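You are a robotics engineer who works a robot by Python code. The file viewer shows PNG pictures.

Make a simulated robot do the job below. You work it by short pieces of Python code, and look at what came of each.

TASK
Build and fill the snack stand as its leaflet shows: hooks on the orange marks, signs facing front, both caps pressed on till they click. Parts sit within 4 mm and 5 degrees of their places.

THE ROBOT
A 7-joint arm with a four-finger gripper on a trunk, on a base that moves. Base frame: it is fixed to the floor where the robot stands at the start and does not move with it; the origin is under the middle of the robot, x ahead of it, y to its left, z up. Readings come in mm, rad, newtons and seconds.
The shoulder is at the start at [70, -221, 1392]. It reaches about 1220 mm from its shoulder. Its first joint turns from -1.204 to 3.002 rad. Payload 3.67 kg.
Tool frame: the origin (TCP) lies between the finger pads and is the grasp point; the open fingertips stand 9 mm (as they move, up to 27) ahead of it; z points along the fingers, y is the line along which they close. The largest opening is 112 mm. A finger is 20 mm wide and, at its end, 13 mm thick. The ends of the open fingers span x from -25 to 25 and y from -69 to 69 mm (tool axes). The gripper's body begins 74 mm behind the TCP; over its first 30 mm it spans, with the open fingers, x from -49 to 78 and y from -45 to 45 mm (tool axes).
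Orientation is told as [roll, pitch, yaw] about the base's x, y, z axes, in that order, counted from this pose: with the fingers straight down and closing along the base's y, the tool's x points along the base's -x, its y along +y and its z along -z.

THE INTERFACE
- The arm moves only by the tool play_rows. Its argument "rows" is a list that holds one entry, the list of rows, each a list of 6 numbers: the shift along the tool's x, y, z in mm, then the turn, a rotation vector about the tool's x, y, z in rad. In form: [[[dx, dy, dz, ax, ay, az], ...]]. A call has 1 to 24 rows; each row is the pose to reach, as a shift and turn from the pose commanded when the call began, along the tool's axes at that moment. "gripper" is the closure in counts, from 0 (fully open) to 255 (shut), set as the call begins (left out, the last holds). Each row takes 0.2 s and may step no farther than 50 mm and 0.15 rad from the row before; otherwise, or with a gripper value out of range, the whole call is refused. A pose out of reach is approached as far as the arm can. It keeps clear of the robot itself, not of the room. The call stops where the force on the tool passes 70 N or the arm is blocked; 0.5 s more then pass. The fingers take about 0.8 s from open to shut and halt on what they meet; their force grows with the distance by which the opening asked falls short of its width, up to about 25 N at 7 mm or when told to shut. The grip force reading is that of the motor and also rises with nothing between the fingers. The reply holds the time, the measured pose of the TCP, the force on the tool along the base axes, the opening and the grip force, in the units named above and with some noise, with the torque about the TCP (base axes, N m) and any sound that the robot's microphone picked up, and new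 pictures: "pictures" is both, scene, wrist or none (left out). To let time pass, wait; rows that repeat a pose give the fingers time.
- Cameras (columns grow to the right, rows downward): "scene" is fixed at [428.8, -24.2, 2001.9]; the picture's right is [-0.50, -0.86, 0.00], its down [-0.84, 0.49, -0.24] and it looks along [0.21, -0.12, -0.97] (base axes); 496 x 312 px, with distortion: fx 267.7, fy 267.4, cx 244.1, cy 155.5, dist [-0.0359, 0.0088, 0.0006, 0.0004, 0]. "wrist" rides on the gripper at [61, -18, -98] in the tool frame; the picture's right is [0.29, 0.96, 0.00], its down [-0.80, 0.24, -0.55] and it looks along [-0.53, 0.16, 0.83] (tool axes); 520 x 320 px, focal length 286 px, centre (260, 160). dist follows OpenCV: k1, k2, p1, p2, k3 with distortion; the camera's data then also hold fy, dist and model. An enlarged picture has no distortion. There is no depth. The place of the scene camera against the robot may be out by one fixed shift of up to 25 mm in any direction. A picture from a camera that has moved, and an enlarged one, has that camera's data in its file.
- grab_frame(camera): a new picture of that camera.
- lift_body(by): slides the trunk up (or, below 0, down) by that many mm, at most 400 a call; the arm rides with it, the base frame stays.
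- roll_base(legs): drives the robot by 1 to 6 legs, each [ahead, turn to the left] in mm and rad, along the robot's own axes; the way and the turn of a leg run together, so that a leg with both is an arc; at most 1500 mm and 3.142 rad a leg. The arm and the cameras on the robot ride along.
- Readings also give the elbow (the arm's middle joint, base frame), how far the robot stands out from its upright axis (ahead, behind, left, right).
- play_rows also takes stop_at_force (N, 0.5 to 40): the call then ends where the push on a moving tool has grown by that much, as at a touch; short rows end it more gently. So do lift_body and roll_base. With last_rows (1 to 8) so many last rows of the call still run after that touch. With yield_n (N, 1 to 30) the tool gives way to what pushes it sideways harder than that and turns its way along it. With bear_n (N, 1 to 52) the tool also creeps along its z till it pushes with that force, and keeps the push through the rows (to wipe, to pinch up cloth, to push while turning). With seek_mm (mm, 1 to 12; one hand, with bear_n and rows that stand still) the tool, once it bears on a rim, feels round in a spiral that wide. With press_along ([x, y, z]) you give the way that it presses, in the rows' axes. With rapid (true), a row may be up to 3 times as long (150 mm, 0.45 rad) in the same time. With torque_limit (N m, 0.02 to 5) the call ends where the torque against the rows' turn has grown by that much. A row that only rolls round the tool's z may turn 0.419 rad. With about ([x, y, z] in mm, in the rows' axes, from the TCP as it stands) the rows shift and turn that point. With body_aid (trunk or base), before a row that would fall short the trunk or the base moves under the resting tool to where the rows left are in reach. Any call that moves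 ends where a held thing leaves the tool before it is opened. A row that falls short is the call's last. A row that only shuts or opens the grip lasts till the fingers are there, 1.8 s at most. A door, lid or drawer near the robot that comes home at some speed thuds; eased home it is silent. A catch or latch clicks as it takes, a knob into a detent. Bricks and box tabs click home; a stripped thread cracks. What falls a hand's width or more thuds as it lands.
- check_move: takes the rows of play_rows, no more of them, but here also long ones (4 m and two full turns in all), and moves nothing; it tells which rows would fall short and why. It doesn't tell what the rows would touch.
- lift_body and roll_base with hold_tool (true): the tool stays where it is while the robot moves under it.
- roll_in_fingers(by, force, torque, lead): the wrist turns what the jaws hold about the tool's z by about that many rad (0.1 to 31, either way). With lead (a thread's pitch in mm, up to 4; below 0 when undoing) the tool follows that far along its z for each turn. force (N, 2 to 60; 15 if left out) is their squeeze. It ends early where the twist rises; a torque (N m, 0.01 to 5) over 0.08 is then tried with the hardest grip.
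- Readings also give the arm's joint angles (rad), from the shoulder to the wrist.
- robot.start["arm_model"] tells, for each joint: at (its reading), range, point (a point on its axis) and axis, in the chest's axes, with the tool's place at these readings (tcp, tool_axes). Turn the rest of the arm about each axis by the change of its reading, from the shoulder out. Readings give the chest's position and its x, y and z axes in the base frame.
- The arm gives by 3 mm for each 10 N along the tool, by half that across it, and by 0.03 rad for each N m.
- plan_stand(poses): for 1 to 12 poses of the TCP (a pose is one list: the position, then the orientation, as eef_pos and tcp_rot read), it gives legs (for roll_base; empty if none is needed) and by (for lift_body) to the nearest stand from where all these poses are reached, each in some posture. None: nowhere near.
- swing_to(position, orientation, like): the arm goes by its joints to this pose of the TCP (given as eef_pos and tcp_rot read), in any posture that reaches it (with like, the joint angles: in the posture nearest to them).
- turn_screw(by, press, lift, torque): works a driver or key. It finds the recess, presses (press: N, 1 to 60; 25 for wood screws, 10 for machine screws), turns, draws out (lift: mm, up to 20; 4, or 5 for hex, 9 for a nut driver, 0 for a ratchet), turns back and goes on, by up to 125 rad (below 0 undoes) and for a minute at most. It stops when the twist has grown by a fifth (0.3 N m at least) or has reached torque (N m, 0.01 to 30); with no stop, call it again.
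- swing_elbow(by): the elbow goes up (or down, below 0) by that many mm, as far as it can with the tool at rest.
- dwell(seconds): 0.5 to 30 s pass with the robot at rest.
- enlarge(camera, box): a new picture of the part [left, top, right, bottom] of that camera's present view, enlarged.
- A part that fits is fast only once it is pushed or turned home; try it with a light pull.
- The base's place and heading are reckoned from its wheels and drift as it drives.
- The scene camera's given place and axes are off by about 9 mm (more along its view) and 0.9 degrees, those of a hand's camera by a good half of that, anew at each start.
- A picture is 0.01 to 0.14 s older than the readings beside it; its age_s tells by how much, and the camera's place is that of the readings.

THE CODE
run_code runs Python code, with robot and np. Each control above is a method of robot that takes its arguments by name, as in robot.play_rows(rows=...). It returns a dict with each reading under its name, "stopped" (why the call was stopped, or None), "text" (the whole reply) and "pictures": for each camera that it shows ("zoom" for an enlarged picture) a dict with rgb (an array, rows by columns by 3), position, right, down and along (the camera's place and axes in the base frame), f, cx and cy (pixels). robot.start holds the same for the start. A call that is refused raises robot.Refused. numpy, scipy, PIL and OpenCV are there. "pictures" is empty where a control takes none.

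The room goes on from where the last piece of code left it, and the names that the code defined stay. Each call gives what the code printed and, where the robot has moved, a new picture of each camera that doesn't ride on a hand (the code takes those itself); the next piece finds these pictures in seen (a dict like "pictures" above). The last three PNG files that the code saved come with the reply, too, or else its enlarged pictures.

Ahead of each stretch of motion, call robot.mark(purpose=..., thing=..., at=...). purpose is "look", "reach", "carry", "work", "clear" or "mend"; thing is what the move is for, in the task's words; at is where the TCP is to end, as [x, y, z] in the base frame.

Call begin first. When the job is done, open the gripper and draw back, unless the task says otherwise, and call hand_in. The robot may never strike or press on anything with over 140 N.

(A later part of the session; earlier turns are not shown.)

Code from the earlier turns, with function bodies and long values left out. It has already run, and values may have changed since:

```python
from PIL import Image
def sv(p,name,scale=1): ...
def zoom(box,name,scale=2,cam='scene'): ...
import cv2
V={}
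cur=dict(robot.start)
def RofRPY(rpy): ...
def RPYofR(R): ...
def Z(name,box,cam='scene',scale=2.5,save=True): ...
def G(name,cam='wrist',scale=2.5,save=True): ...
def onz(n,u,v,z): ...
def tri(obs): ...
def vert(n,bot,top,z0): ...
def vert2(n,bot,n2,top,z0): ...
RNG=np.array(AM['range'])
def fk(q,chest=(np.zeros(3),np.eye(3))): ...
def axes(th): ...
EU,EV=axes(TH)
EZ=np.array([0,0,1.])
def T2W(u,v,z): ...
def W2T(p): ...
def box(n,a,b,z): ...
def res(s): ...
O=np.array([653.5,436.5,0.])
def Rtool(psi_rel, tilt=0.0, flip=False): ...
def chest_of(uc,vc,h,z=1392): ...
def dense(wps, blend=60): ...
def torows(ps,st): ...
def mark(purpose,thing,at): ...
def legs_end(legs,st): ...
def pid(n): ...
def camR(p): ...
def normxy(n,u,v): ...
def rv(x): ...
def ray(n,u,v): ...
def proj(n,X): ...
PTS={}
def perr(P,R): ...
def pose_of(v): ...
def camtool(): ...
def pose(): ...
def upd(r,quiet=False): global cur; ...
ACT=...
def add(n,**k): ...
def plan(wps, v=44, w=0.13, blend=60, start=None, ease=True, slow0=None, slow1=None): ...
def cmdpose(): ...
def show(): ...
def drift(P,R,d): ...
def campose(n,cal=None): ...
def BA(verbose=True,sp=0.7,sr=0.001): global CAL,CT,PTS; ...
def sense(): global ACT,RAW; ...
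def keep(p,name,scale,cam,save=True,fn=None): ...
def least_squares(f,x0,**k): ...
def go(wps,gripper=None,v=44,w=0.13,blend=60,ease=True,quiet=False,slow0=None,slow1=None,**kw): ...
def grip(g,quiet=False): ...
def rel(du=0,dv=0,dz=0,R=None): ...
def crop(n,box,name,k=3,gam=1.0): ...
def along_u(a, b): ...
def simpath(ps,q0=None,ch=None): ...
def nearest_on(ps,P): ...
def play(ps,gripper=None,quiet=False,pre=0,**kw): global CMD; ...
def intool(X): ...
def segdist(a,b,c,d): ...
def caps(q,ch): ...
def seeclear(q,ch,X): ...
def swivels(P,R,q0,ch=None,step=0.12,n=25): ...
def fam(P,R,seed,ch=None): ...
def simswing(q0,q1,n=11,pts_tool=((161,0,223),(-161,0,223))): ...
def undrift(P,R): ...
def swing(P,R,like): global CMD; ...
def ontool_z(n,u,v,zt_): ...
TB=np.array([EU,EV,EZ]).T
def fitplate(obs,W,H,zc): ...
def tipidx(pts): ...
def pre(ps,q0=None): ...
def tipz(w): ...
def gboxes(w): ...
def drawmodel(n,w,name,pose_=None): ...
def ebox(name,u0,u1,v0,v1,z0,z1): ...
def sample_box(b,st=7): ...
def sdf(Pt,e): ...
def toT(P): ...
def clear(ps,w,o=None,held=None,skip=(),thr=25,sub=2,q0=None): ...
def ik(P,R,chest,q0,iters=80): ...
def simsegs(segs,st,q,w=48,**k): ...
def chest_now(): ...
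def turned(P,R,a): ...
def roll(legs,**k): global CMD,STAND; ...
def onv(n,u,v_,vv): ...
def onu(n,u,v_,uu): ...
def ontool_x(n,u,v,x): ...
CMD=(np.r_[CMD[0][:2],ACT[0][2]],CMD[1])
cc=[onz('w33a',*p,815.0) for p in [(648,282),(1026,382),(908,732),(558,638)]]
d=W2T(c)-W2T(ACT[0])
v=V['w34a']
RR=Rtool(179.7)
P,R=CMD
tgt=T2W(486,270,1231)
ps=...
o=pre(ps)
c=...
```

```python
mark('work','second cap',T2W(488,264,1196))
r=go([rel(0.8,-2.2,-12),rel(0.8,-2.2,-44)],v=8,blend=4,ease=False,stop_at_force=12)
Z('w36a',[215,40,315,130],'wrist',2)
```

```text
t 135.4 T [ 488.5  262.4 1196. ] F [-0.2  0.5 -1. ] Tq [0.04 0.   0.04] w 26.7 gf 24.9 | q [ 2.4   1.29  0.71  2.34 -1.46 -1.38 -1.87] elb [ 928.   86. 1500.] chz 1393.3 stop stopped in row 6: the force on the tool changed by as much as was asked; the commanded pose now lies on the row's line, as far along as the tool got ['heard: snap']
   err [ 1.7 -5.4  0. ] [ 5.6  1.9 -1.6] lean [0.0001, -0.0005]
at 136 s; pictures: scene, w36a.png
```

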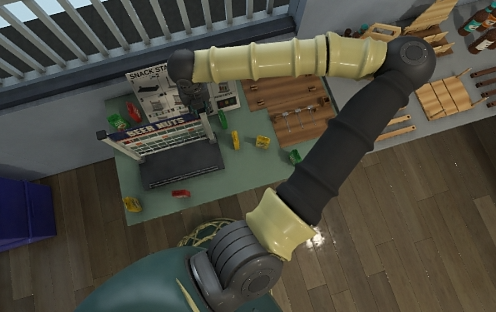

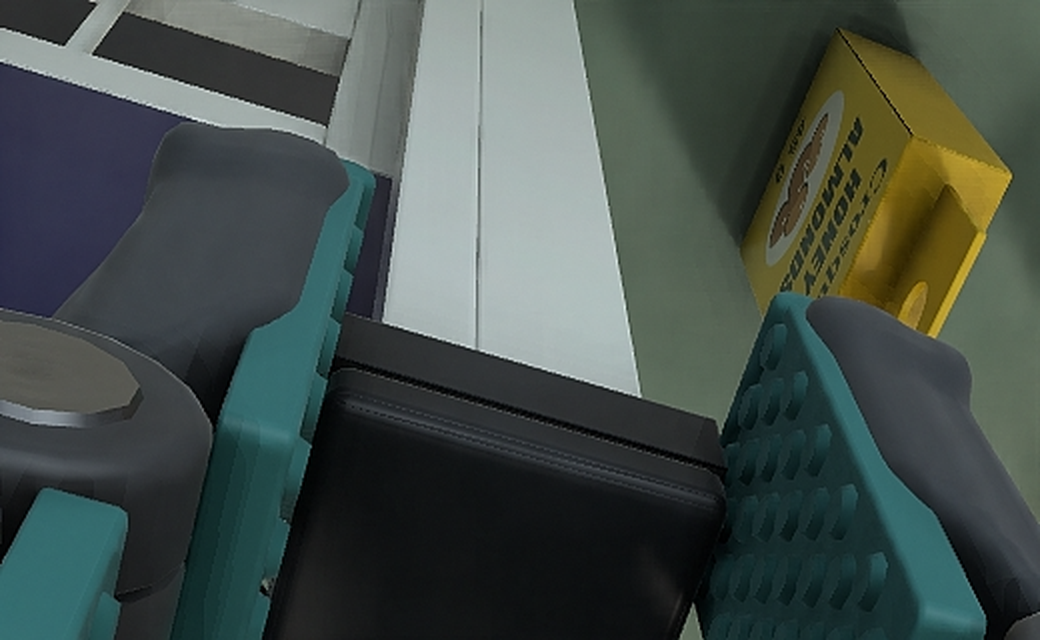

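```python
r=play([rel(0,0,-3),rel(0,0,-6),rel(0,0,-6),rel(0,0,-2),rel(0,0,1.5),rel(0,0,1.5),rel(0,0,1.5)])
Rs=Rtool(89.8); P,R=CMD
for k in ('strTR',): print(W2T(PTS[k]))
sa=W2T(onz('s_sign',181,298,837.5)); sb=W2T(onz('s_sign',1011,84,837.5)); print(sa,sb,sb[0]-sa[0])
tgt=T2W((sa[0]+sb[0])/2,527,905)
ps=[rel(0,0,-1.5)]+plan([(P+[0,0,50],R,30),(T2W(800,470,1130),Rtool(110),110),(tgt+[0,0,80],Rs,40),(tgt,Rs)],start=CMD,v=42,slow0=(15,20),slow1=(40,18))
o=pre(ps); clear(ps,35,o,thr=40)
for q in swivels(*CMD,cur['joint angles'],step=0.2,n=6)[:7]:
    oo=simpath(ps,q); print(W2T(fk(q,chest_now())[2][3]).round(),oo[-1][0],W2T(oo[-1][1][3]).round(),np.max([tipidx(a[1]) for a in oo],0))
```

```text
t 137.0 T [ 487.2  262.5 1198.1] F [-0.2  0.4 -3.5] Tq [ 0.1  -0.04 -0.03] w 26.7 gf 24.9 | q [ 2.4   1.28  0.71  2.34 -1.45 -1.39 -1.87] elb [ 925.   91. 1501.] chz 1394.4 stop None ['mean force: [-0.13, 0.0, -3.88]']
   err [ 0.4 -5.3  0.5] [-1.7  2.3 -1.5] lean [0.0004, -0.0007]
[1025.76  523.2   837.25]
[725.66 526.42 837.5 ] [1026.14  524.29  837.5 ] 300.4810965339244
rows 23 qend [ 1.85  1.23  0.53  1.25 -1.17 -0.89 -1.42] margin [0.48 1.02 1.83 0.17 1.3  0.45 1.1 ] ikerr 0.0001 elb [ 900.  144. 1418.] tip [1238  671]
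clear {('postR', 'hand'): (4, 1), ('panel', 'hand'): (13, 0)}
[ 640.   64. 1827.] [ 1.99  0.84 -0.17  1.25 -0.26 -0.61 -1.89] [ 772.  242. 1500.] [1152  784]
[ 706.   68. 1798.] [ 2.    0.93 -0.06  1.25 -0.5  -0.64 -1.74] [ 806.  221. 1491.] [1174  758]
[ 781.   73. 1747.] [ 2.    1.03  0.09  1.25 -0.74 -0.7  -1.6 ] [ 840.  197. 1475.] [1196  730]
[ 846.   79. 1678.] [ 1.97  1.11  0.25  1.25 -0.94 -0.77 -1.51] [ 868.  175. 1454.] [1217  704]
[ 893.   84. 1601.] [ 1.92  1.18  0.39  1.25 -1.06 -0.83 -1.45] [ 886.  158. 1436.] [1230  686]
[ 916.   88. 1543.] [ 1.91  1.19  0.43  1.25 -1.09 -0.85 -1.44] [ 890.  154. 1431.] [1233  682]
[ 927.   91. 1501.] [ 1.85  1.23  0.53  1.25 -1.17 -0.89 -1.42] [ 900.  144. 1418.] [1238  671]
at 137 s; pictures: scene
```

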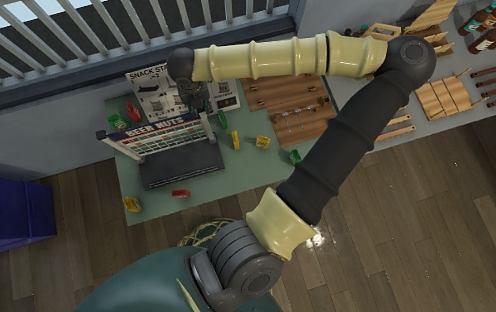

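```python
P,R=CMD
mark('clear','second cap',P+[0,0,60])
play([rel(0,0,-3)],quiet=True)
go([(P+[0,0,55],R)],gripper=165,pre=1,v=30)
mark('reach','price strip',tgt)
roll([[0,-0.32]])
Rs=Rtool(89.6); tgt=T2W((sa[0]+sb[0])/2,545,930)
ps=plan([(T2W(840,480,1130),Rtool(105),110),(tgt+[0,0,70],Rs,40),(tgt,Rs)],start=CMD,v=42,slow1=(30,18))
o=pre(ps); clear(ps,35,o,thr=40)
Z('s37',[85,85,235,215],scale=2.5)
```

```text
t 139.2 T [ 488.1  263.5 1253.6] F [-0.   1.7  0.2] Tq [-0.04  0.02 -0.02] w 39.9 gf 0.0 | q [ 2.5   1.28  0.74  2.32 -1.35 -1.47 -1.89] elb [ 926.   80. 1514.] chz 1394.4 stop None []
   err [ 1.3 -4.3  1.1] [-1.   6.4 -1.3] lean [0.0002, -0.0005]
t 140.9 T [ 669.1  175.6 1254.5] F [-0.5 -0.1  0.1] Tq [ 0.    0.02 -0.02] w 39.9 gf 0.0 | q [ 2.5   1.28  0.74  2.32 -1.35 -1.47 -1.89] elb [1028. -137. 1515.] chz 1393.1 stop None []
[260.5, 214.9, -0.254] [-0.0006, -0.001, 1.0]
rows 18 qend [ 1.65  0.76  0.77  1.03 -1.07 -0.99 -1.48] margin [0.48 1.16 1.8  0.22 1.48 0.55 1.13] ikerr 0.0001 elb [ 877.  132. 1400.] tip [ 981 1000]
clear {}
at 141 s; pictures: scene, s37.png
```

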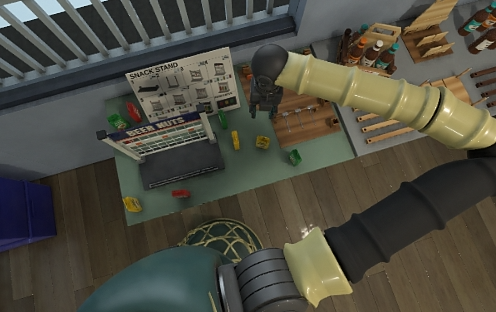

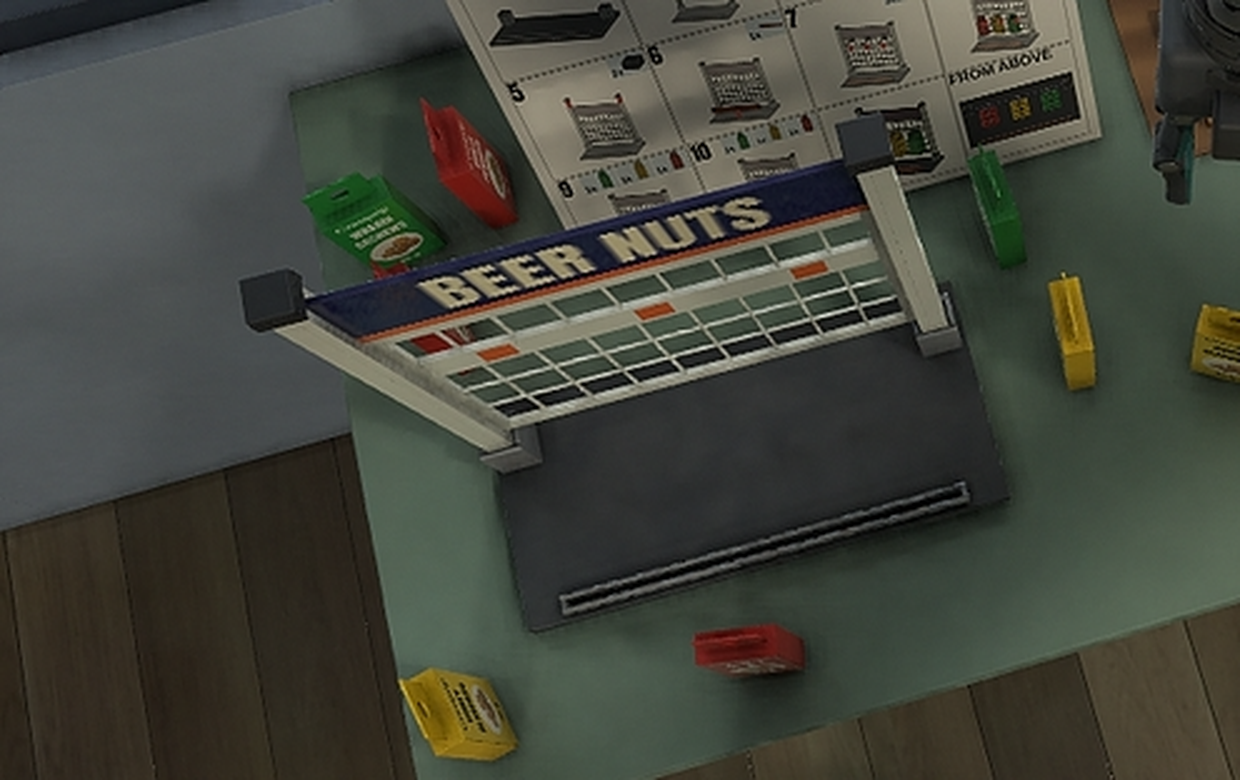

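```python
play(ps)
G('w38',scale=2); Z('w38a',[170,0,330,130],'wrist',3)
```

```text
t 145.5 T [870.3 542.8 931.9] F [ 0.8 -0.5  0.1] Tq [0.02 0.   0.02] w 39.9 gf 0.0 | q [ 1.66  0.76  0.77  1.03 -1.06 -0.99 -1.49] elb [ 876.  135. 1401.] chz 1394.2 stop None []
   err [-5.5 -2.2  1.9] [-1.  12.   4.3] lean [0.0001, -0.0009]
at 146 s; pictures: scene, w38.png, w38a.png
```

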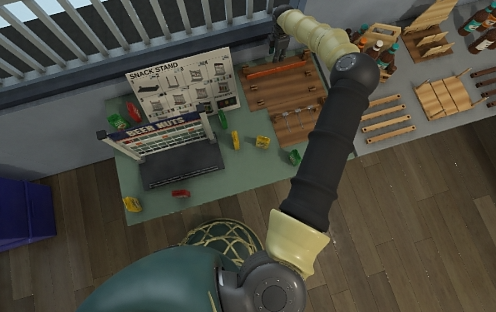

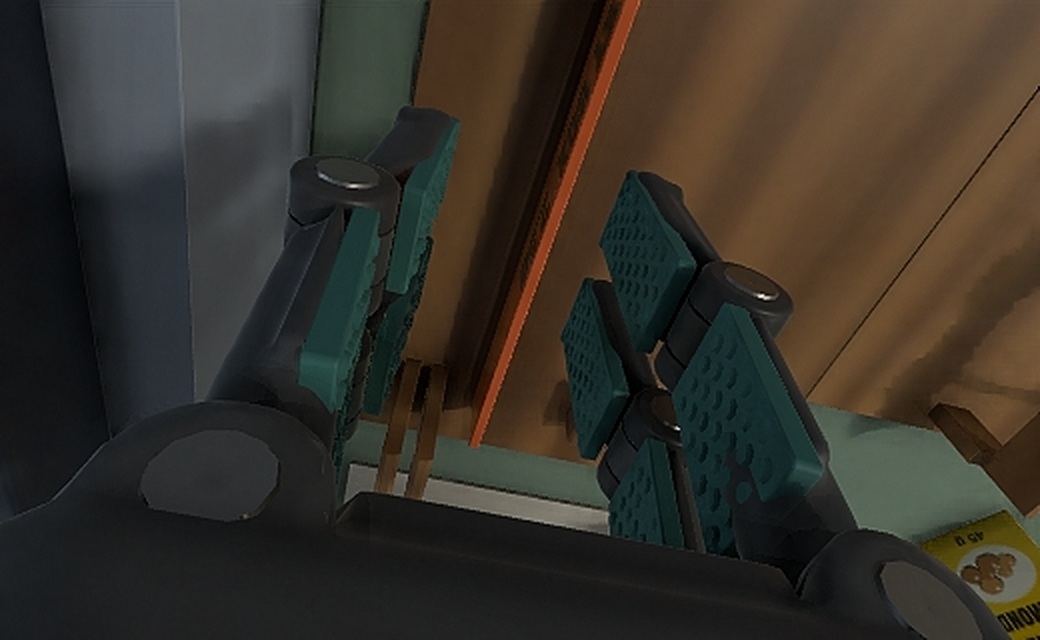

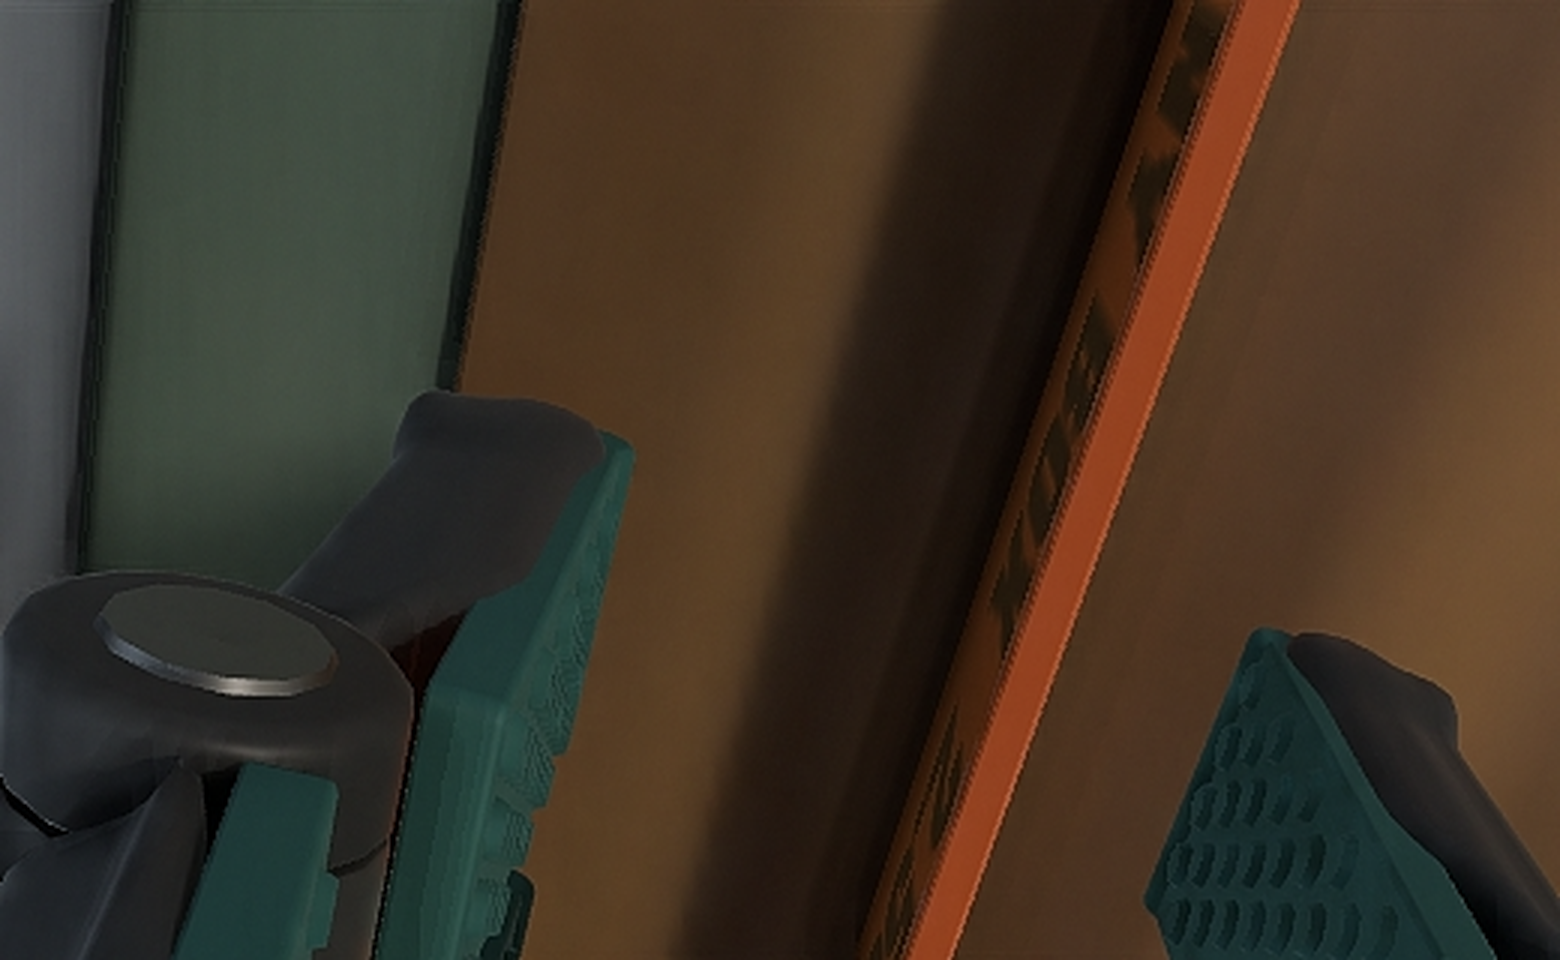

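```python
e=[W2T(onz('w38a',*p,837.5)) for p in [(1239,0),(903,960),(1301,0),(949,960)]]; print(np.array(e))
print('left end',W2T(onz('w38',470,446,837.5)),W2T(onz('w38',478,448,837.5)))
def rectify(n,fn,u0,u1,z0,z1,vv,k=6,flip=False):
    us=np.arange(u0,u1,1/k); zs=np.arange(z1,z0,-1/k); U,Zz=np.meshgrid(us[::-1] if flip else us,zs)
    X=O+U.reshape(-1,1)*EU+vv*EV+Zz.reshape(-1,1)*EZ; uv=(proj(n,X)+0.5)/V[n]['scale']-0.5
    im=cv2.remap(V[n]['rgb'].astype(np.uint8),uv[:,0].reshape(U.shape).astype(np.float32),uv[:,1].reshape(U.shape).astype(np.float32),cv2.INTER_CUBIC)
    Image.fromarray((255*(im/255.)**0.6).astype(np.uint8)).save(fn+'.png')
rectify('w38a','r1',820,925,798,842,(e[0][1]+e[1][1])/2,flip=True)
Z('w38b',[200,130,300,235],'wrist',3)
```

```text
[[924.54 524.83 837.5 ]
 [831.98 525.38 837.5 ]
 [925.96 519.95 837.5 ]
 [833.33 520.72 837.5 ]]
left end [724.69 524.97 837.5 ] [724.42 520.86 837.5 ]
at 146 s; pictures: r1.png, w38b.png
```

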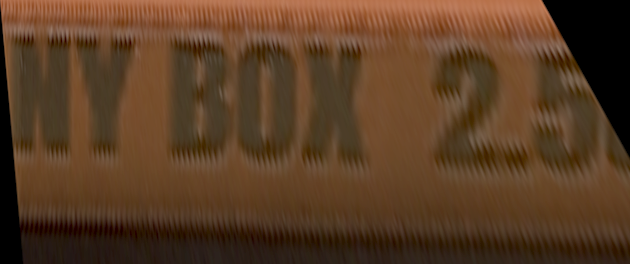

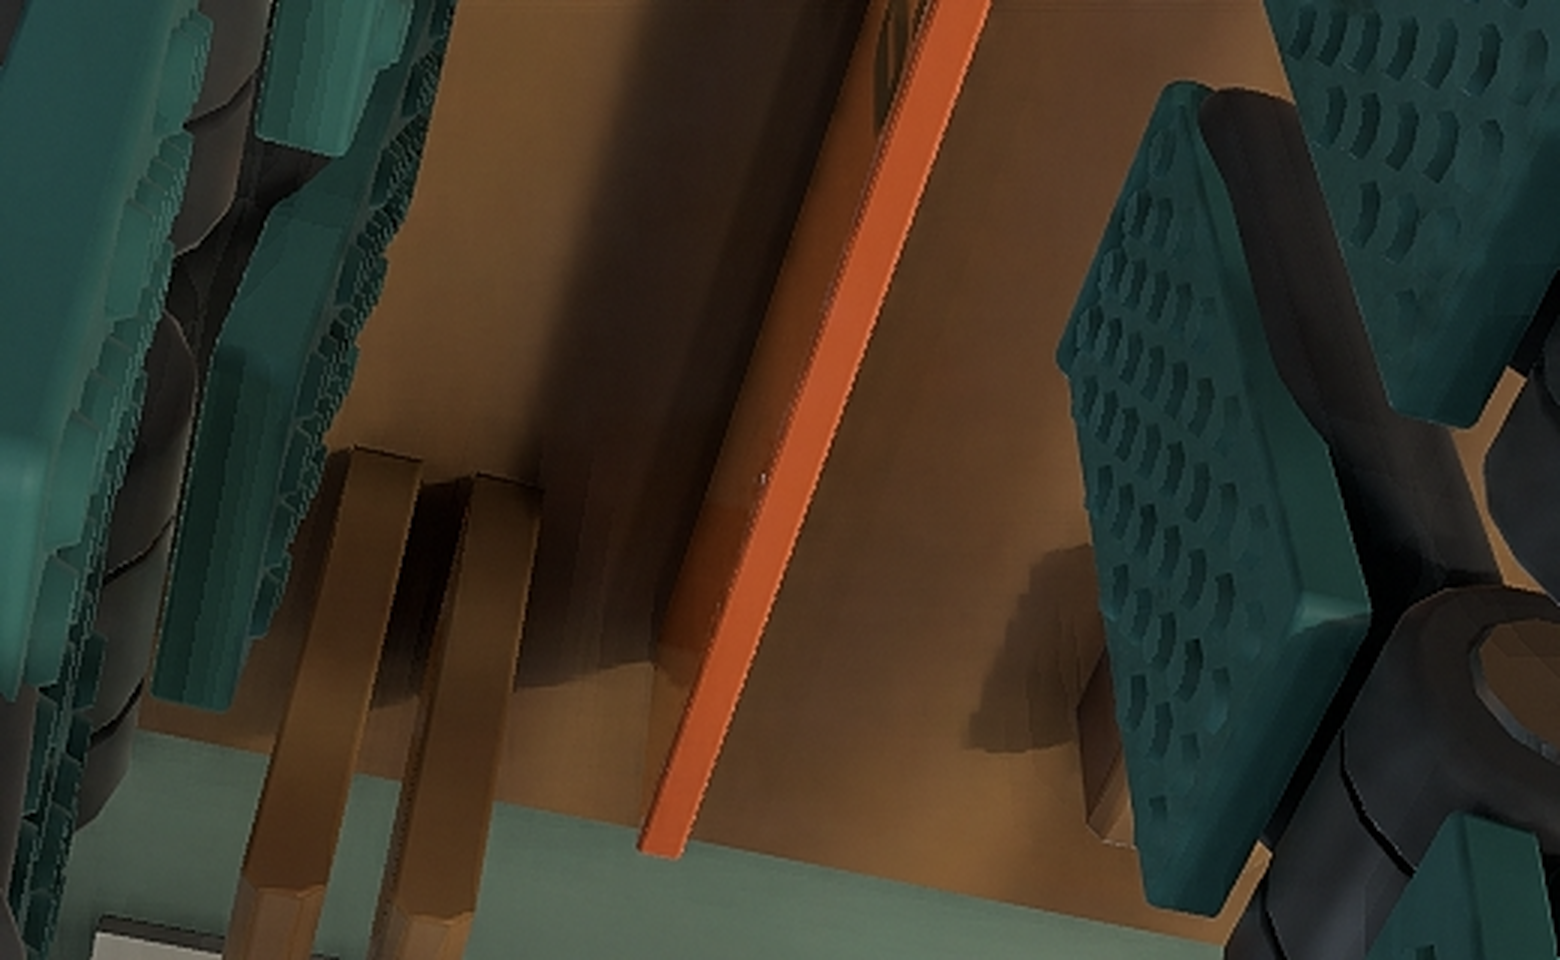

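```python
le=W2T((onz('w38b',639,850,837.5)+onz('w38b',681,858,837.5))/2); print(le)
CMD=(CMD[0]+TB@[-4,-2,1.5],rv(EV*0.009+EZ*0.002)@CMD[1])
gs=T2W(le[0]+150.2,522.7,846.5); Rs=Rtool(89.6)
mark('reach','price strip',gs)
go([(gs+[0,0,45],Rs),(gs,Rs)],v=25,blend=15)
Z('w39a',[170,0,340,260],'wrist',3)
```

```text
[724.85 523.31 837.5 ]
t 147.1 T [874.4 522.  847.8] F [-0.5  0.3 -0.3] Tq [ 0.03 -0.   -0.04] w 39.9 gf 0.1 | q [ 1.54  0.74  0.77  1.   -1.06 -0.89 -1.49] elb [ 869.  135. 1356.] chz 1394.3 stop None []
   err [-0.6 -0.7  1.3] [ 2.5  2.1 -5.7] lean [0.0001, -0.001]
at 147 s; pictures: scene, w39a.png
```

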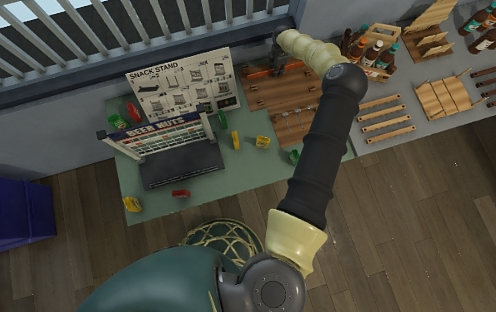

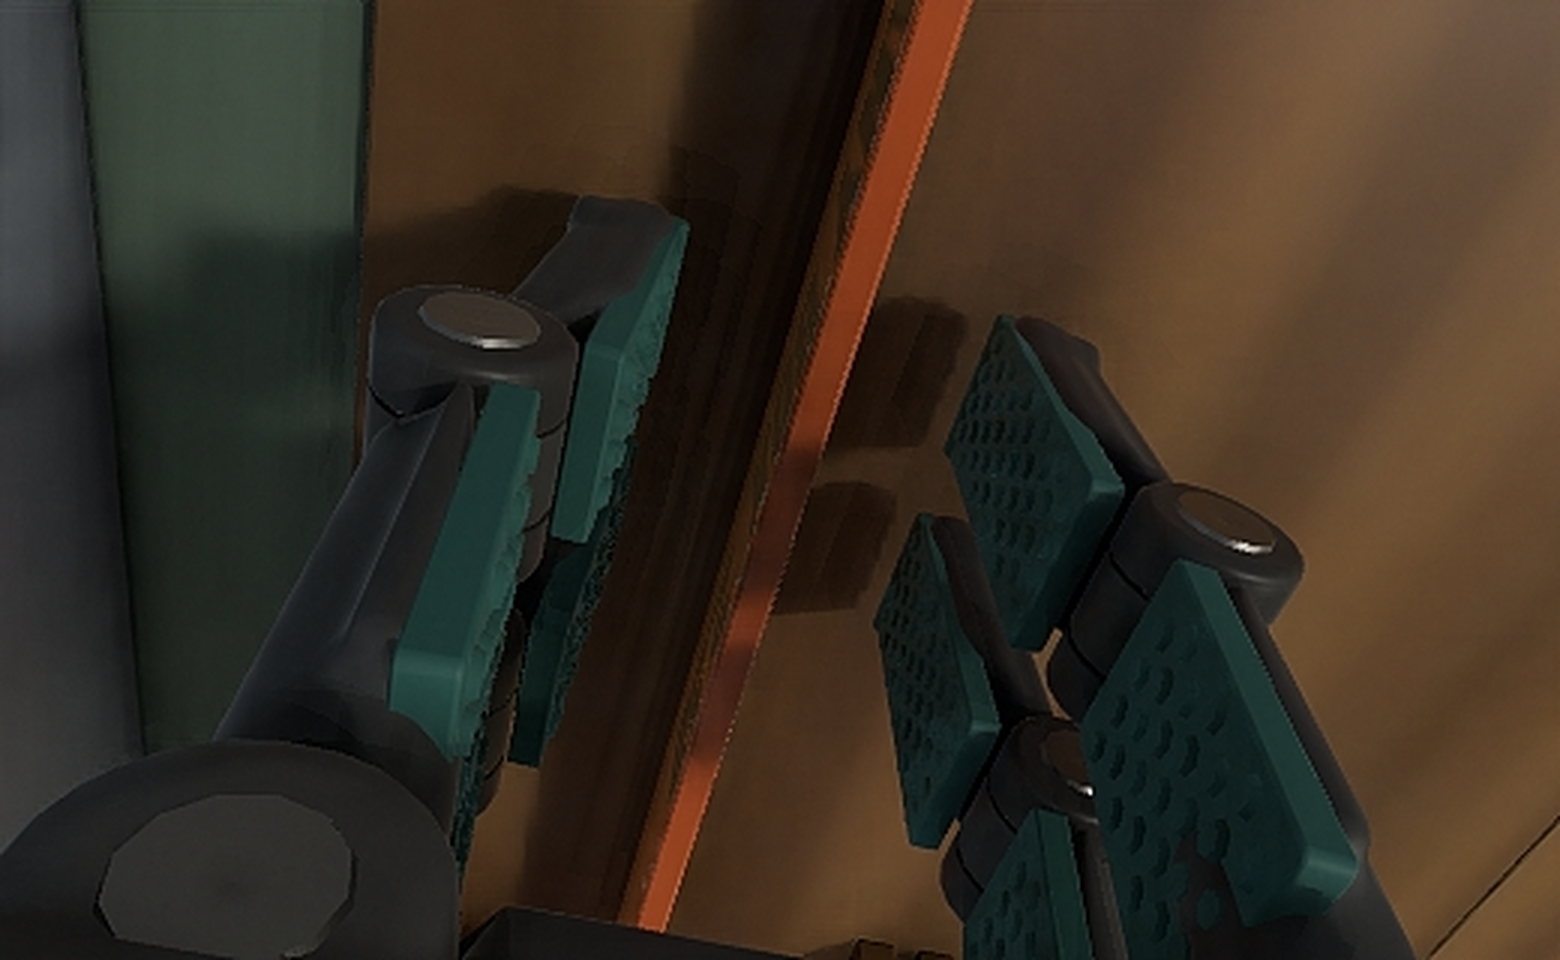

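```python
print([intool(onz('w39a',*p,837.5)) for p in [(917,0),(638,928),(974,0),(668,932)]])
grip(255); sz=ACT[0][2]-803.2; sx=intool(T2W(le[0]+150.2,522.7,837))[0]; print(sz,sx)
for n,ps_ in (('w7c',[(644,262),(668,268)]),('w2base',[(849,207),(866,193),(1403,871),(1417,858)])):
    print(n,[W2T(onz(n,*p,821.5)).round(1).tolist() for p in ps_])
print([W2T(onz('s_base',*p,821.5)).round(1).tolist() for p in [(284,657),(286,668),(1039,440),(1042,451)]])
for o_ in ([('w2base',1447,868),('s_base',274,683)],[('w2base',872,166),('s_base',1055,462)],[('w7c',611,277),('s_base',267,648)]): print(W2T(tri(o_)[0]))
Rp=Rtool(-90.3); P,R=CMD; tgt=T2W(321,139,824+sz+14)
held=sample_box(((-151,151),(-2.5,2.5),(sz-35,sz)))
ps=plan([(P+[0,0,110],R,60),(T2W(830,330,1040),Rtool(10),110),(T2W(640,140,1040),Rtool(-75),90),(T2W(330,139,1020),Rp,70),(tgt,Rp)],start=CMD,v=46,w=0.145,slow0=(10,25),slow1=(15,16))
o=pre(ps); clear(ps,5,o,held=held,thr=40,skip=('strip',))
print([round(seeclear(o[-1][0],chest_now(),X)) for X in (T2W(171,139,840),T2W(471,139,840))])
```

```text
[array([55.4 , -3.82, 10.18]), array([-83.34,  -2.25,  10.46]), array([56.92,  1.35, 10.16]), array([-82.93,   2.7 ,  10.45])]
t 147.8 T [873.2 522.5 848. ] F [-0.2  0.1  0.4] Tq [ 0.    0.   -0.01] w 5.5 gf 23.8 | q [ 1.54  0.74  0.77  0.99 -1.06 -0.89 -1.49] elb [ 870.  140. 1354.] chz 1394.2 stop None ['mean force: [0.16, -0.02, -0.07]']
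   err [-1.8 -0.2  1.5] [ 2.3  2.3 -6.2] lean [0.0002, -0.0009]
44.79661349448713 1.8207689063494132
w7c [[170.4, 143.5, 821.5], [170.7, 138.1, 821.5]]
w2base [[471.0, 142.3, 821.5], [470.5, 137.6, 821.5], [171.6, 144.1, 821.5], [172.6, 139.2, 821.5]]
[[170.4, 142.7, 821.5], [170.3, 138.4, 821.5], [470.8, 142.8, 821.5], [470.8, 138.2, 821.5]]
[164.67 134.55 823.29]
[474.42 132.8  820.62]
[165.07 148.43 820.37]
rows 36 qend [ 0.62  0.56  1.91  2.16 -2.35 -1.78  2.94] margin [0.55 0.95 0.53 0.09 0.51 0.14 0.02] ikerr 0.0679 elb [ 781.   18. 1028.] tip [995 986]
clear {('table', 'hand'): (27, 0), ('table', 'held'): (10, 0), ('gholdL', 'held'): (17, 1), ('gholdR', 'held'): (19, 1), ('red3', 'hand'): (24, 35), ('green3', 'upper'): (34, 35), ('slot', 'held'): (14, 35), ('green3', 'fore'): (37, 35), ('base', 'held'): (25, 35), ('slot', 'hand'): (32, 35)}
[33, -41]
at 148 s; pictures: scene
```

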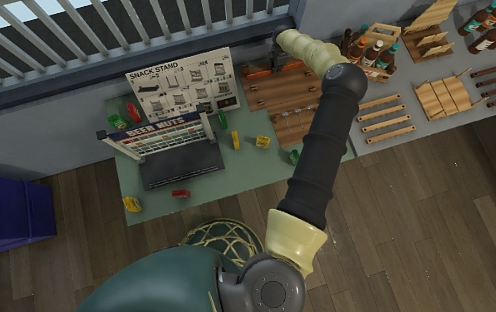

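```python
Pl=P+[0,0,70]; q1=simpath([(Pl,R)])[-1][0]
ps=plan([(P+[0,0,130],R,50),(T2W(830,330,1040),Rtool(10),110),(T2W(640,140,1040),Rtool(-75),90),(T2W(330,139,1020),Rp,70),(tgt,Rp)],start=(Pl,R),v=46,w=0.145,slow1=(15,16))
for q in swivels(Pl,R,q1,step=0.15,n=9)[:10]:
    oo=simpath(ps,q); Q=np.array([a[0] for a in oo]); print(W2T(fk(q,chest_now())[2][3]).round(),Q[-1],W2T(oo[-1][1][3]).round(),'mg',np.minimum(Q-RNG[:,0],RNG[:,1]-Q).min(0),'err %.3f'%max(a[2] for a in oo),[round(seeclear(Q[-1],chest_now(),X)) for X in (T2W(171,139,840),T2W(471,139,840))])
for q,e in fam(tgt,Rp,[1.8,0.3,0.9,2.2,-1.8,-0.8,2.6]): print(q,e.round(),[round(seeclear(q,chest_now(),X)) for X in (T2W(171,139,840),T2W(471,139,840))])
```

```text
[ 704.  227. 1477.] [ 2.06 -0.39  0.22  2.15  2.77 -0.11 -0.76] [ 333.  181. 1587.] mg [0.59 0.01 2.08 0.09 0.09 1.28 0.88] err 0.069 [-34, -3]
[ 726.  218. 1480.] [1.87 0.05 0.53 2.16 1.17 0.57 0.59] [ 546.  248. 1516.] mg [0.59 0.45 2.   0.09 1.4  1.29 0.97] err 0.000 [33, -31]
[ 747.  209. 1480.] [1.9  0.   0.49 2.16 1.15 0.51 0.64] [ 520.  244. 1530.] mg [0.59 0.4  2.05 0.09 1.42 1.29 1.06] err 0.000 [33, -45]
[ 768.  199. 1478.] [ 1.93 -0.06  0.45  2.16  1.13  0.45  0.7 ] [ 491.  238. 1544.] mg [0.59 0.34 2.1  0.09 1.42 1.29 1.15] err 0.000 [33, -60]
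[ 790.  188. 1474.] [ 1.95 -0.11  0.42  2.16  1.1   0.4   0.77] [ 467.  233. 1554.] mg [0.59 0.23 2.14 0.09 1.48 1.27 1.23] err 0.000 [33, -74]
[ 811.  177. 1466.] [ 1.97 -0.17  0.38  2.16  1.04  0.34  0.86] [ 438.  224. 1564.] mg [0.59 0.15 2.18 0.09 1.67 1.24 1.31] err 0.000 [33, -61]
[ 832.  164. 1456.] [ 2.01 -0.26  0.33  2.16  0.89  0.25  1.07] [ 392.  209. 1575.] mg [0.59 0.09 2.23 0.09 1.91 1.21 1.39] err 0.000 [6, -36]
[ 853.  150. 1442.] [ 2.04 -0.35  0.28  2.16  0.6   0.18  1.41] [ 351.  191. 1582.] mg [0.58 0.06 2.13 0.09 2.02 1.15 1.46] err 0.000 [-21, -13]
[ 873.  136. 1424.] [ 2.05 -0.39  0.26  2.16  0.36  0.16  1.68] [ 330.  181. 1584.] mg [0.56 0.01 1.98 0.09 1.83 1.09 0.99] err 0.000 [-35, -1]
[ 889.  122. 1405.] [ 0.59  0.54  1.95  2.16 -2.37 -1.81  2.92] [ 776.    7. 1017.] mg [0.55 0.94 0.48 0.09 0.49 0.04 0.02] err 0.068 [33, -46]
[ 0.32  0.41  2.25  2.16 -2.59 -1.99  2.67] [714. -84. 937.] [33, -25]
[ 0.32  0.41  2.25  2.16 -2.59 -1.99  2.67] [714. -84. 937.] [33, -25]
[ 0.32  0.41  2.25  2.16 -2.59 -1.99  2.67] [714. -84. 937.] [33, -25]
[ 0.32  0.41  2.25  2.16 -2.59 -1.99  2.67] [714. -84. 937.] [33, -25]
[ 0.32  0.41  2.25  2.16 -2.59 -1.99  2.67] [714. -84. 937.] [33, -25]
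[ 0.32  0.41  2.25  2.16 -2.59 -1.99  2.67] [714. -84. 937.] [33, -25]
[ 0.32  0.41  2.25  2.16 -2.59 -1.99  2.67] [714. -84. 937.] [33, -25]
[ 0.32  0.41  2.25  2.16 -2.59 -1.99  2.67] [714. -84. 937.] [33, -25]
[ 0.32  0.41  2.25  2.16 -2.59 -1.99  2.67] [714. -84. 937.] [33, -25]
[ 0.32  0.41  2.25  2.16 -2.59 -1.99  2.67] [714. -84. 937.] [33, -25]
[ 0.32  0.41  2.25  2.16 -2.59 -1.99  2.67] [714. -84. 937.] [33, -25]
[ 0.32  0.41  2.25  2.16 -2.59 -1.99  2.67] [714. -84. 937.] [33, -25]
[ 0.32  0.41  2.25  2.16 -2.59 -1.99  2.67] [714. -84. 937.] [33, -25]
[ 0.32  0.41  2.25  2.16 -2.59 -1.99  2.67] [714. -84. 937.] [33, -25]
[ 0.32  0.41  2.25  2.16 -2.59 -1.99  2.67] [714. -84. 937.] [33, -25]
[ 0.32  0.41  2.25  2.16 -2.59 -1.99  2.67] [714. -84. 937.] [33, -25]
[ 0.32  0.4   2.25  2.16 -2.59 -1.99  2.67] [714. -84. 937.] [33, -25]
[ 0.33  0.41  2.24  2.16 -2.58 -1.99  2.68] [715. -83. 938.] [33, -25]
[ 0.31  0.4   2.26  2.16 -2.6  -2.    2.66] [710. -88. 934.] [33, -22]
[ 0.43  0.47  2.13  2.16 -2.49 -1.92  2.79] [745. -44. 969.] [33, -45]
[ 0.56  0.53  1.98  2.16 -2.39 -1.83  2.9 ] [ 772.   -1. 1009.] [33, -50]
[ 0.7   0.57  1.84  2.16 -2.31 -1.73  2.99] [ 789.   39. 1051.] [33, -31]
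[ 0.69  0.57  1.84  2.16 -2.31 -1.74  2.99] [ 788.   37. 1049.] [33, -32]
[ 0.69  0.57  1.84  2.16 -2.31 -1.74  2.99] [ 788.   38. 1049.] [33, -32]
[ 0.69  0.57  1.84  2.16 -2.31 -1.74  2.99] [ 788.   38. 1049.] [33, -32]
[ 0.69  0.57  1.84  2.16 -2.31 -1.74  2.99] [ 788.   38. 1049.] [33, -32]
[ 0.69  0.57  1.84  2.16 -2.31 -1.74  2.99] [ 788.   38. 1049.] [33, -32]
[ 0.69  0.57  1.84  2.16 -2.31 -1.74  2.99] [ 788.   38. 1049.] [33, -32]
[ 0.69  0.57  1.84  2.16 -2.31 -1.74  2.99] [ 788.   38. 1049.] [33, -32]
[ 0.69  0.57  1.84  2.16 -2.31 -1.74  2.99] [ 788.   38. 1049.] [33, -32]
[ 0.69  0.57  1.84  2.16 -2.31 -1.74  2.99] [ 788.   38. 1049.] [33, -32]
[ 0.69  0.57  1.84  2.16 -2.31 -1.74  2.99] [ 788.   38. 1049.] [33, -32]
[ 0.69  0.57  1.84  2.16 -2.31 -1.74  2.99] [ 788.   38. 1049.] [33, -32]
[ 0.69  0.57  1.84  2.16 -2.31 -1.74  2.99] [ 788.   38. 1049.] [33, -32]
[ 0.69  0.57  1.84  2.16 -2.31 -1.74  2.99] [ 788.   38. 1049.] [33, -32]
[ 0.69  0.57  1.84  2.16 -2.31 -1.74  2.99] [ 788.   38. 1049.] [33, -32]
[ 0.69  0.57  1.84  2.16 -2.31 -1.74  2.99] [ 788.   38. 1049.] [33, -32]
[ 0.69  0.57  1.84  2.16 -2.31 -1.74  2.99] [ 788.   38. 1049.] [33, -32]
[ 0.69  0.57  1.84  2.16 -2.31 -1.74  2.99] [ 788.   38. 1049.] [33, -32]
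[ 0.69  0.57  1.84  2.16 -2.31 -1.74  2.99] [ 788.   38. 1049.] [33, -32]
[ 0.69  0.57  1.84  2.16 -2.31 -1.74  2.99] [ 788.   38. 1049.] [33, -32]
at 148 s; pictures: none, as the robot has not moved
```

```python
fz=[fk(q,chest_now())[2][3] for q in swivels(*CMD,cur['joint angles'],step=0.15,n=9)[:10]]; print([W2T(p).round().tolist() for p in fz])
by=float(fz[4][2]-cur['elbow'][2]); print(by)
mark('carry','price strip',T2W(321,139,858))
upd(robot.swing_elbow(by=by)); print(perr(*CMD))
ps=plan([(P+[0,0,110],R,60),(T2W(830,330,1040),Rtool(10),110),(T2W(640,140,1040),Rtool(-75),90),(T2W(330,139,1020),Rp,70),(tgt,Rp)],start=CMD,v=46,w=0.145,slow0=(10,25),slow1=(15,16))
o=pre(ps); clear(ps,5,o,held=held,thr=50,skip=('strip',)); print(np.array([a[0] for a in o])[::3])
```

```text
[[704.0, 233.0, 1413.0], [724.0, 226.0, 1416.0], [744.0, 218.0, 1416.0], [763.0, 209.0, 1415.0], [782.0, 199.0, 1412.0], [801.0, 189.0, 1407.0], [819.0, 177.0, 1399.0], [838.0, 164.0, 1387.0], [856.0, 151.0, 1373.0], [871.0, 137.0, 1356.0]]
57.90702560020463
t 149.3 T [873.6 522.5 847.9] F [-0.5  0.2  0.3] Tq [-0.01 -0.    0.02] w 5.5 gf 23.4 | q [ 1.68  0.53  0.22  0.99 -0.41 -0.72 -1.76] elb [ 793.  193. 1408.] chz 1394.8 stop None []
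(array([-1.4, -0.2,  1.4]), array([ 2.6,  4.9, -5.6]))
rows 36 qend [ 1.96 -0.13  0.41  2.16  1.08  0.37  0.8 ] margin [0.59 0.18 2.16 0.09 1.58 1.27 1.25] ikerr 0.0001 elb [ 455.  230. 1558.] tip [ 887 1032]
clear {('table', 'hand'): (27, 0), ('table', 'held'): (10, 0), ('gholdL', 'held'): (17, 1), ('gholdR', 'held'): (19, 1), ('red3', 'hand'): (24, 35), ('slot', 'held'): (14, 35), ('base', 'held'): (25, 35), ('slot', 'hand'): (32, 35), ('base', 'hand'): (43, 35)}
[[ 1.7   0.54  0.21  1.01 -0.42 -0.72 -1.75]
 [ 1.93  0.55  0.11  1.23 -0.45 -0.72 -1.67]
 [ 2.06  0.51 -0.03  1.41 -0.34 -0.62 -1.29]
 [ 2.18  0.44 -0.17  1.61 -0.2  -0.51 -0.96]
 [ 2.26  0.36 -0.27  1.8  -0.03 -0.41 -0.66]
 [ 2.31  0.28 -0.31  1.98  0.17 -0.31 -0.39]
 [ 2.35  0.21 -0.3   2.15  0.39 -0.2  -0.14]
 [ 2.37  0.17 -0.24  2.3   0.64 -0.08  0.11]
 [ 2.37  0.14 -0.05  2.41  0.87  0.08  0.34]
 [ 2.33 -0.04  0.21  2.4   1.1   0.13  0.55]
 [ 2.22 -0.2   0.39  2.28  1.26  0.2   0.71]
 [ 1.99 -0.13  0.41  2.18  1.09  0.36  0.79]]
at 149 s; pictures: scene
```

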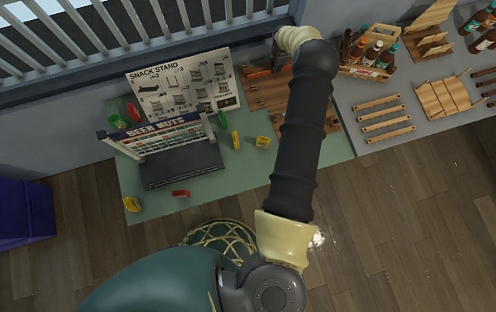

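```python
def run(ps,o,gripper=None,pre=0,tol=0.5,**kw):
    n=int(np.ceil((len(ps)+pre)/24)); sz_=int(np.ceil(len(ps)/n))
    if sz_+pre>24: n+=1; sz_=int(np.ceil(len(ps)/n))
    for i in range(0,len(ps),sz_):
        part=ps[i:i+sz_]; last=i+sz_>=len(ps)
        r=play(part,gripper=gripper,pre=pre if i==0 else 0,quiet=not last,**kw)
        dq=np.abs(np.array(cur['joint angles'])-o[i+len(part)-1][0])
        if r['stopped'] or (not last and dq[:4].max()>tol): print('HALT',i,r['stopped'],dq); show(); return r
    return r
run(ps,o)
G('w40',scale=2); Z('s40',[135,150,235,205],scale=2.5)
```

```text
t 157.4 T [323.6 140.9 882.2] F [ 0.2 -0.4 -1. ] Tq [0. 0. 0.] w 5.5 gf 24.0 | q [ 1.96 -0.14  0.4   2.15  1.09  0.36  0.79] elb [ 451.  229. 1557.] chz 1394.7 stop None []
   err [ 2.6  1.9 -0.6] [ 0.8 -3.8 -2. ] lean [0.0003, -0.0002]
at 157 s; pictures: scene, w40.png, s40.png
```

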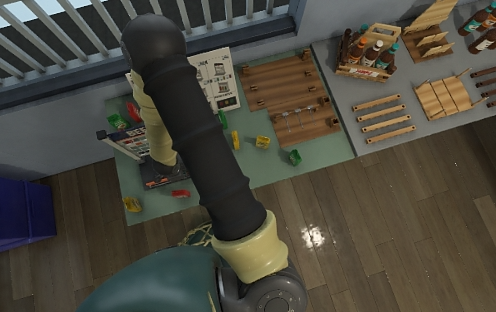

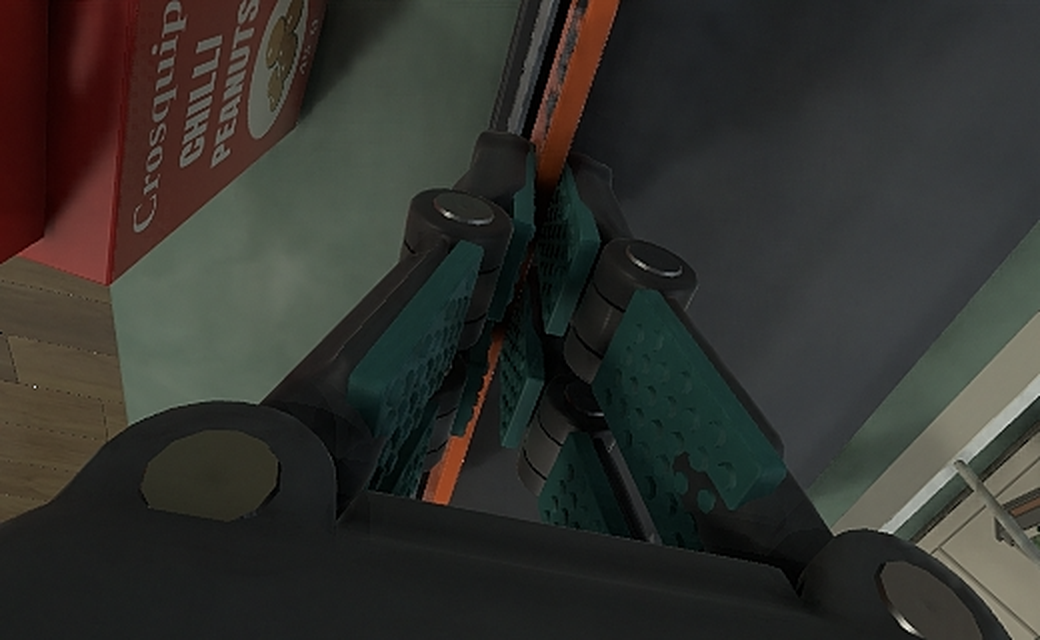

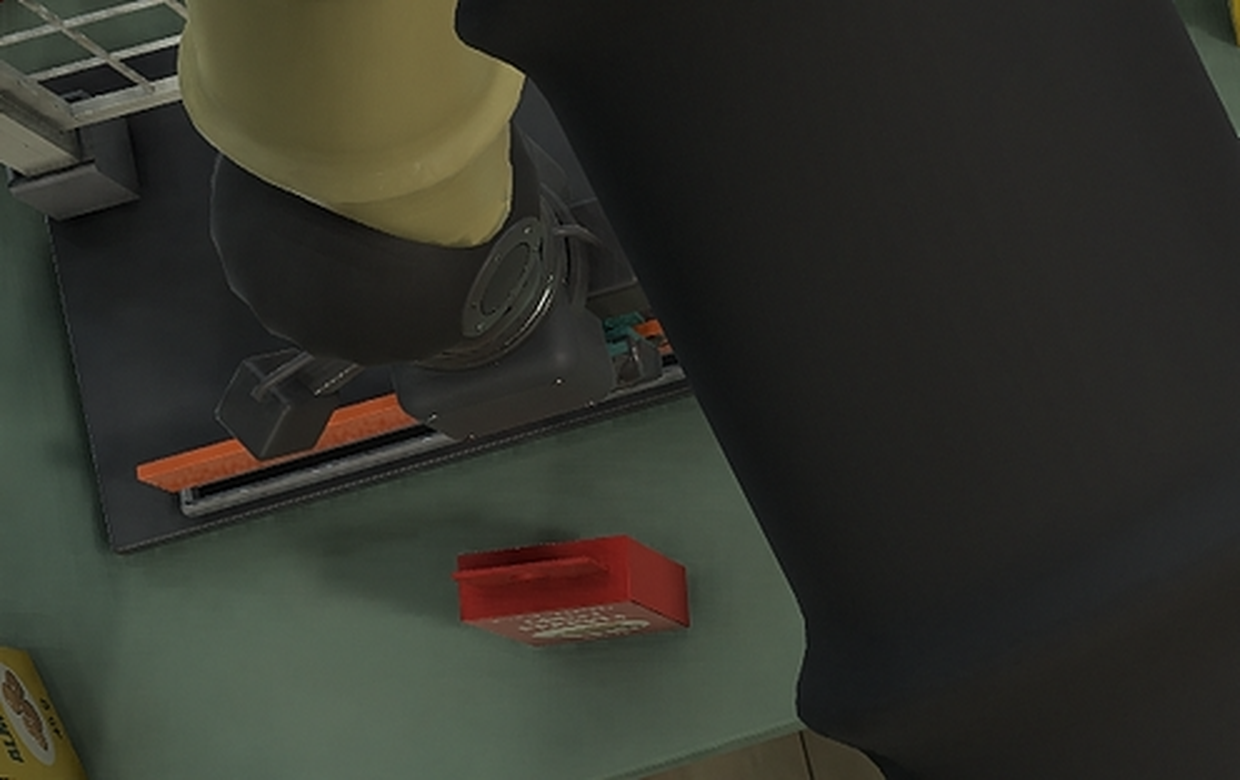

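```python
Z('s40a',[132,174,162,194],scale=3); Z('w40a',[230,0,330,70],'wrist',3)
```

```text
at 157 s; pictures: s40a.png, w40a.png
```

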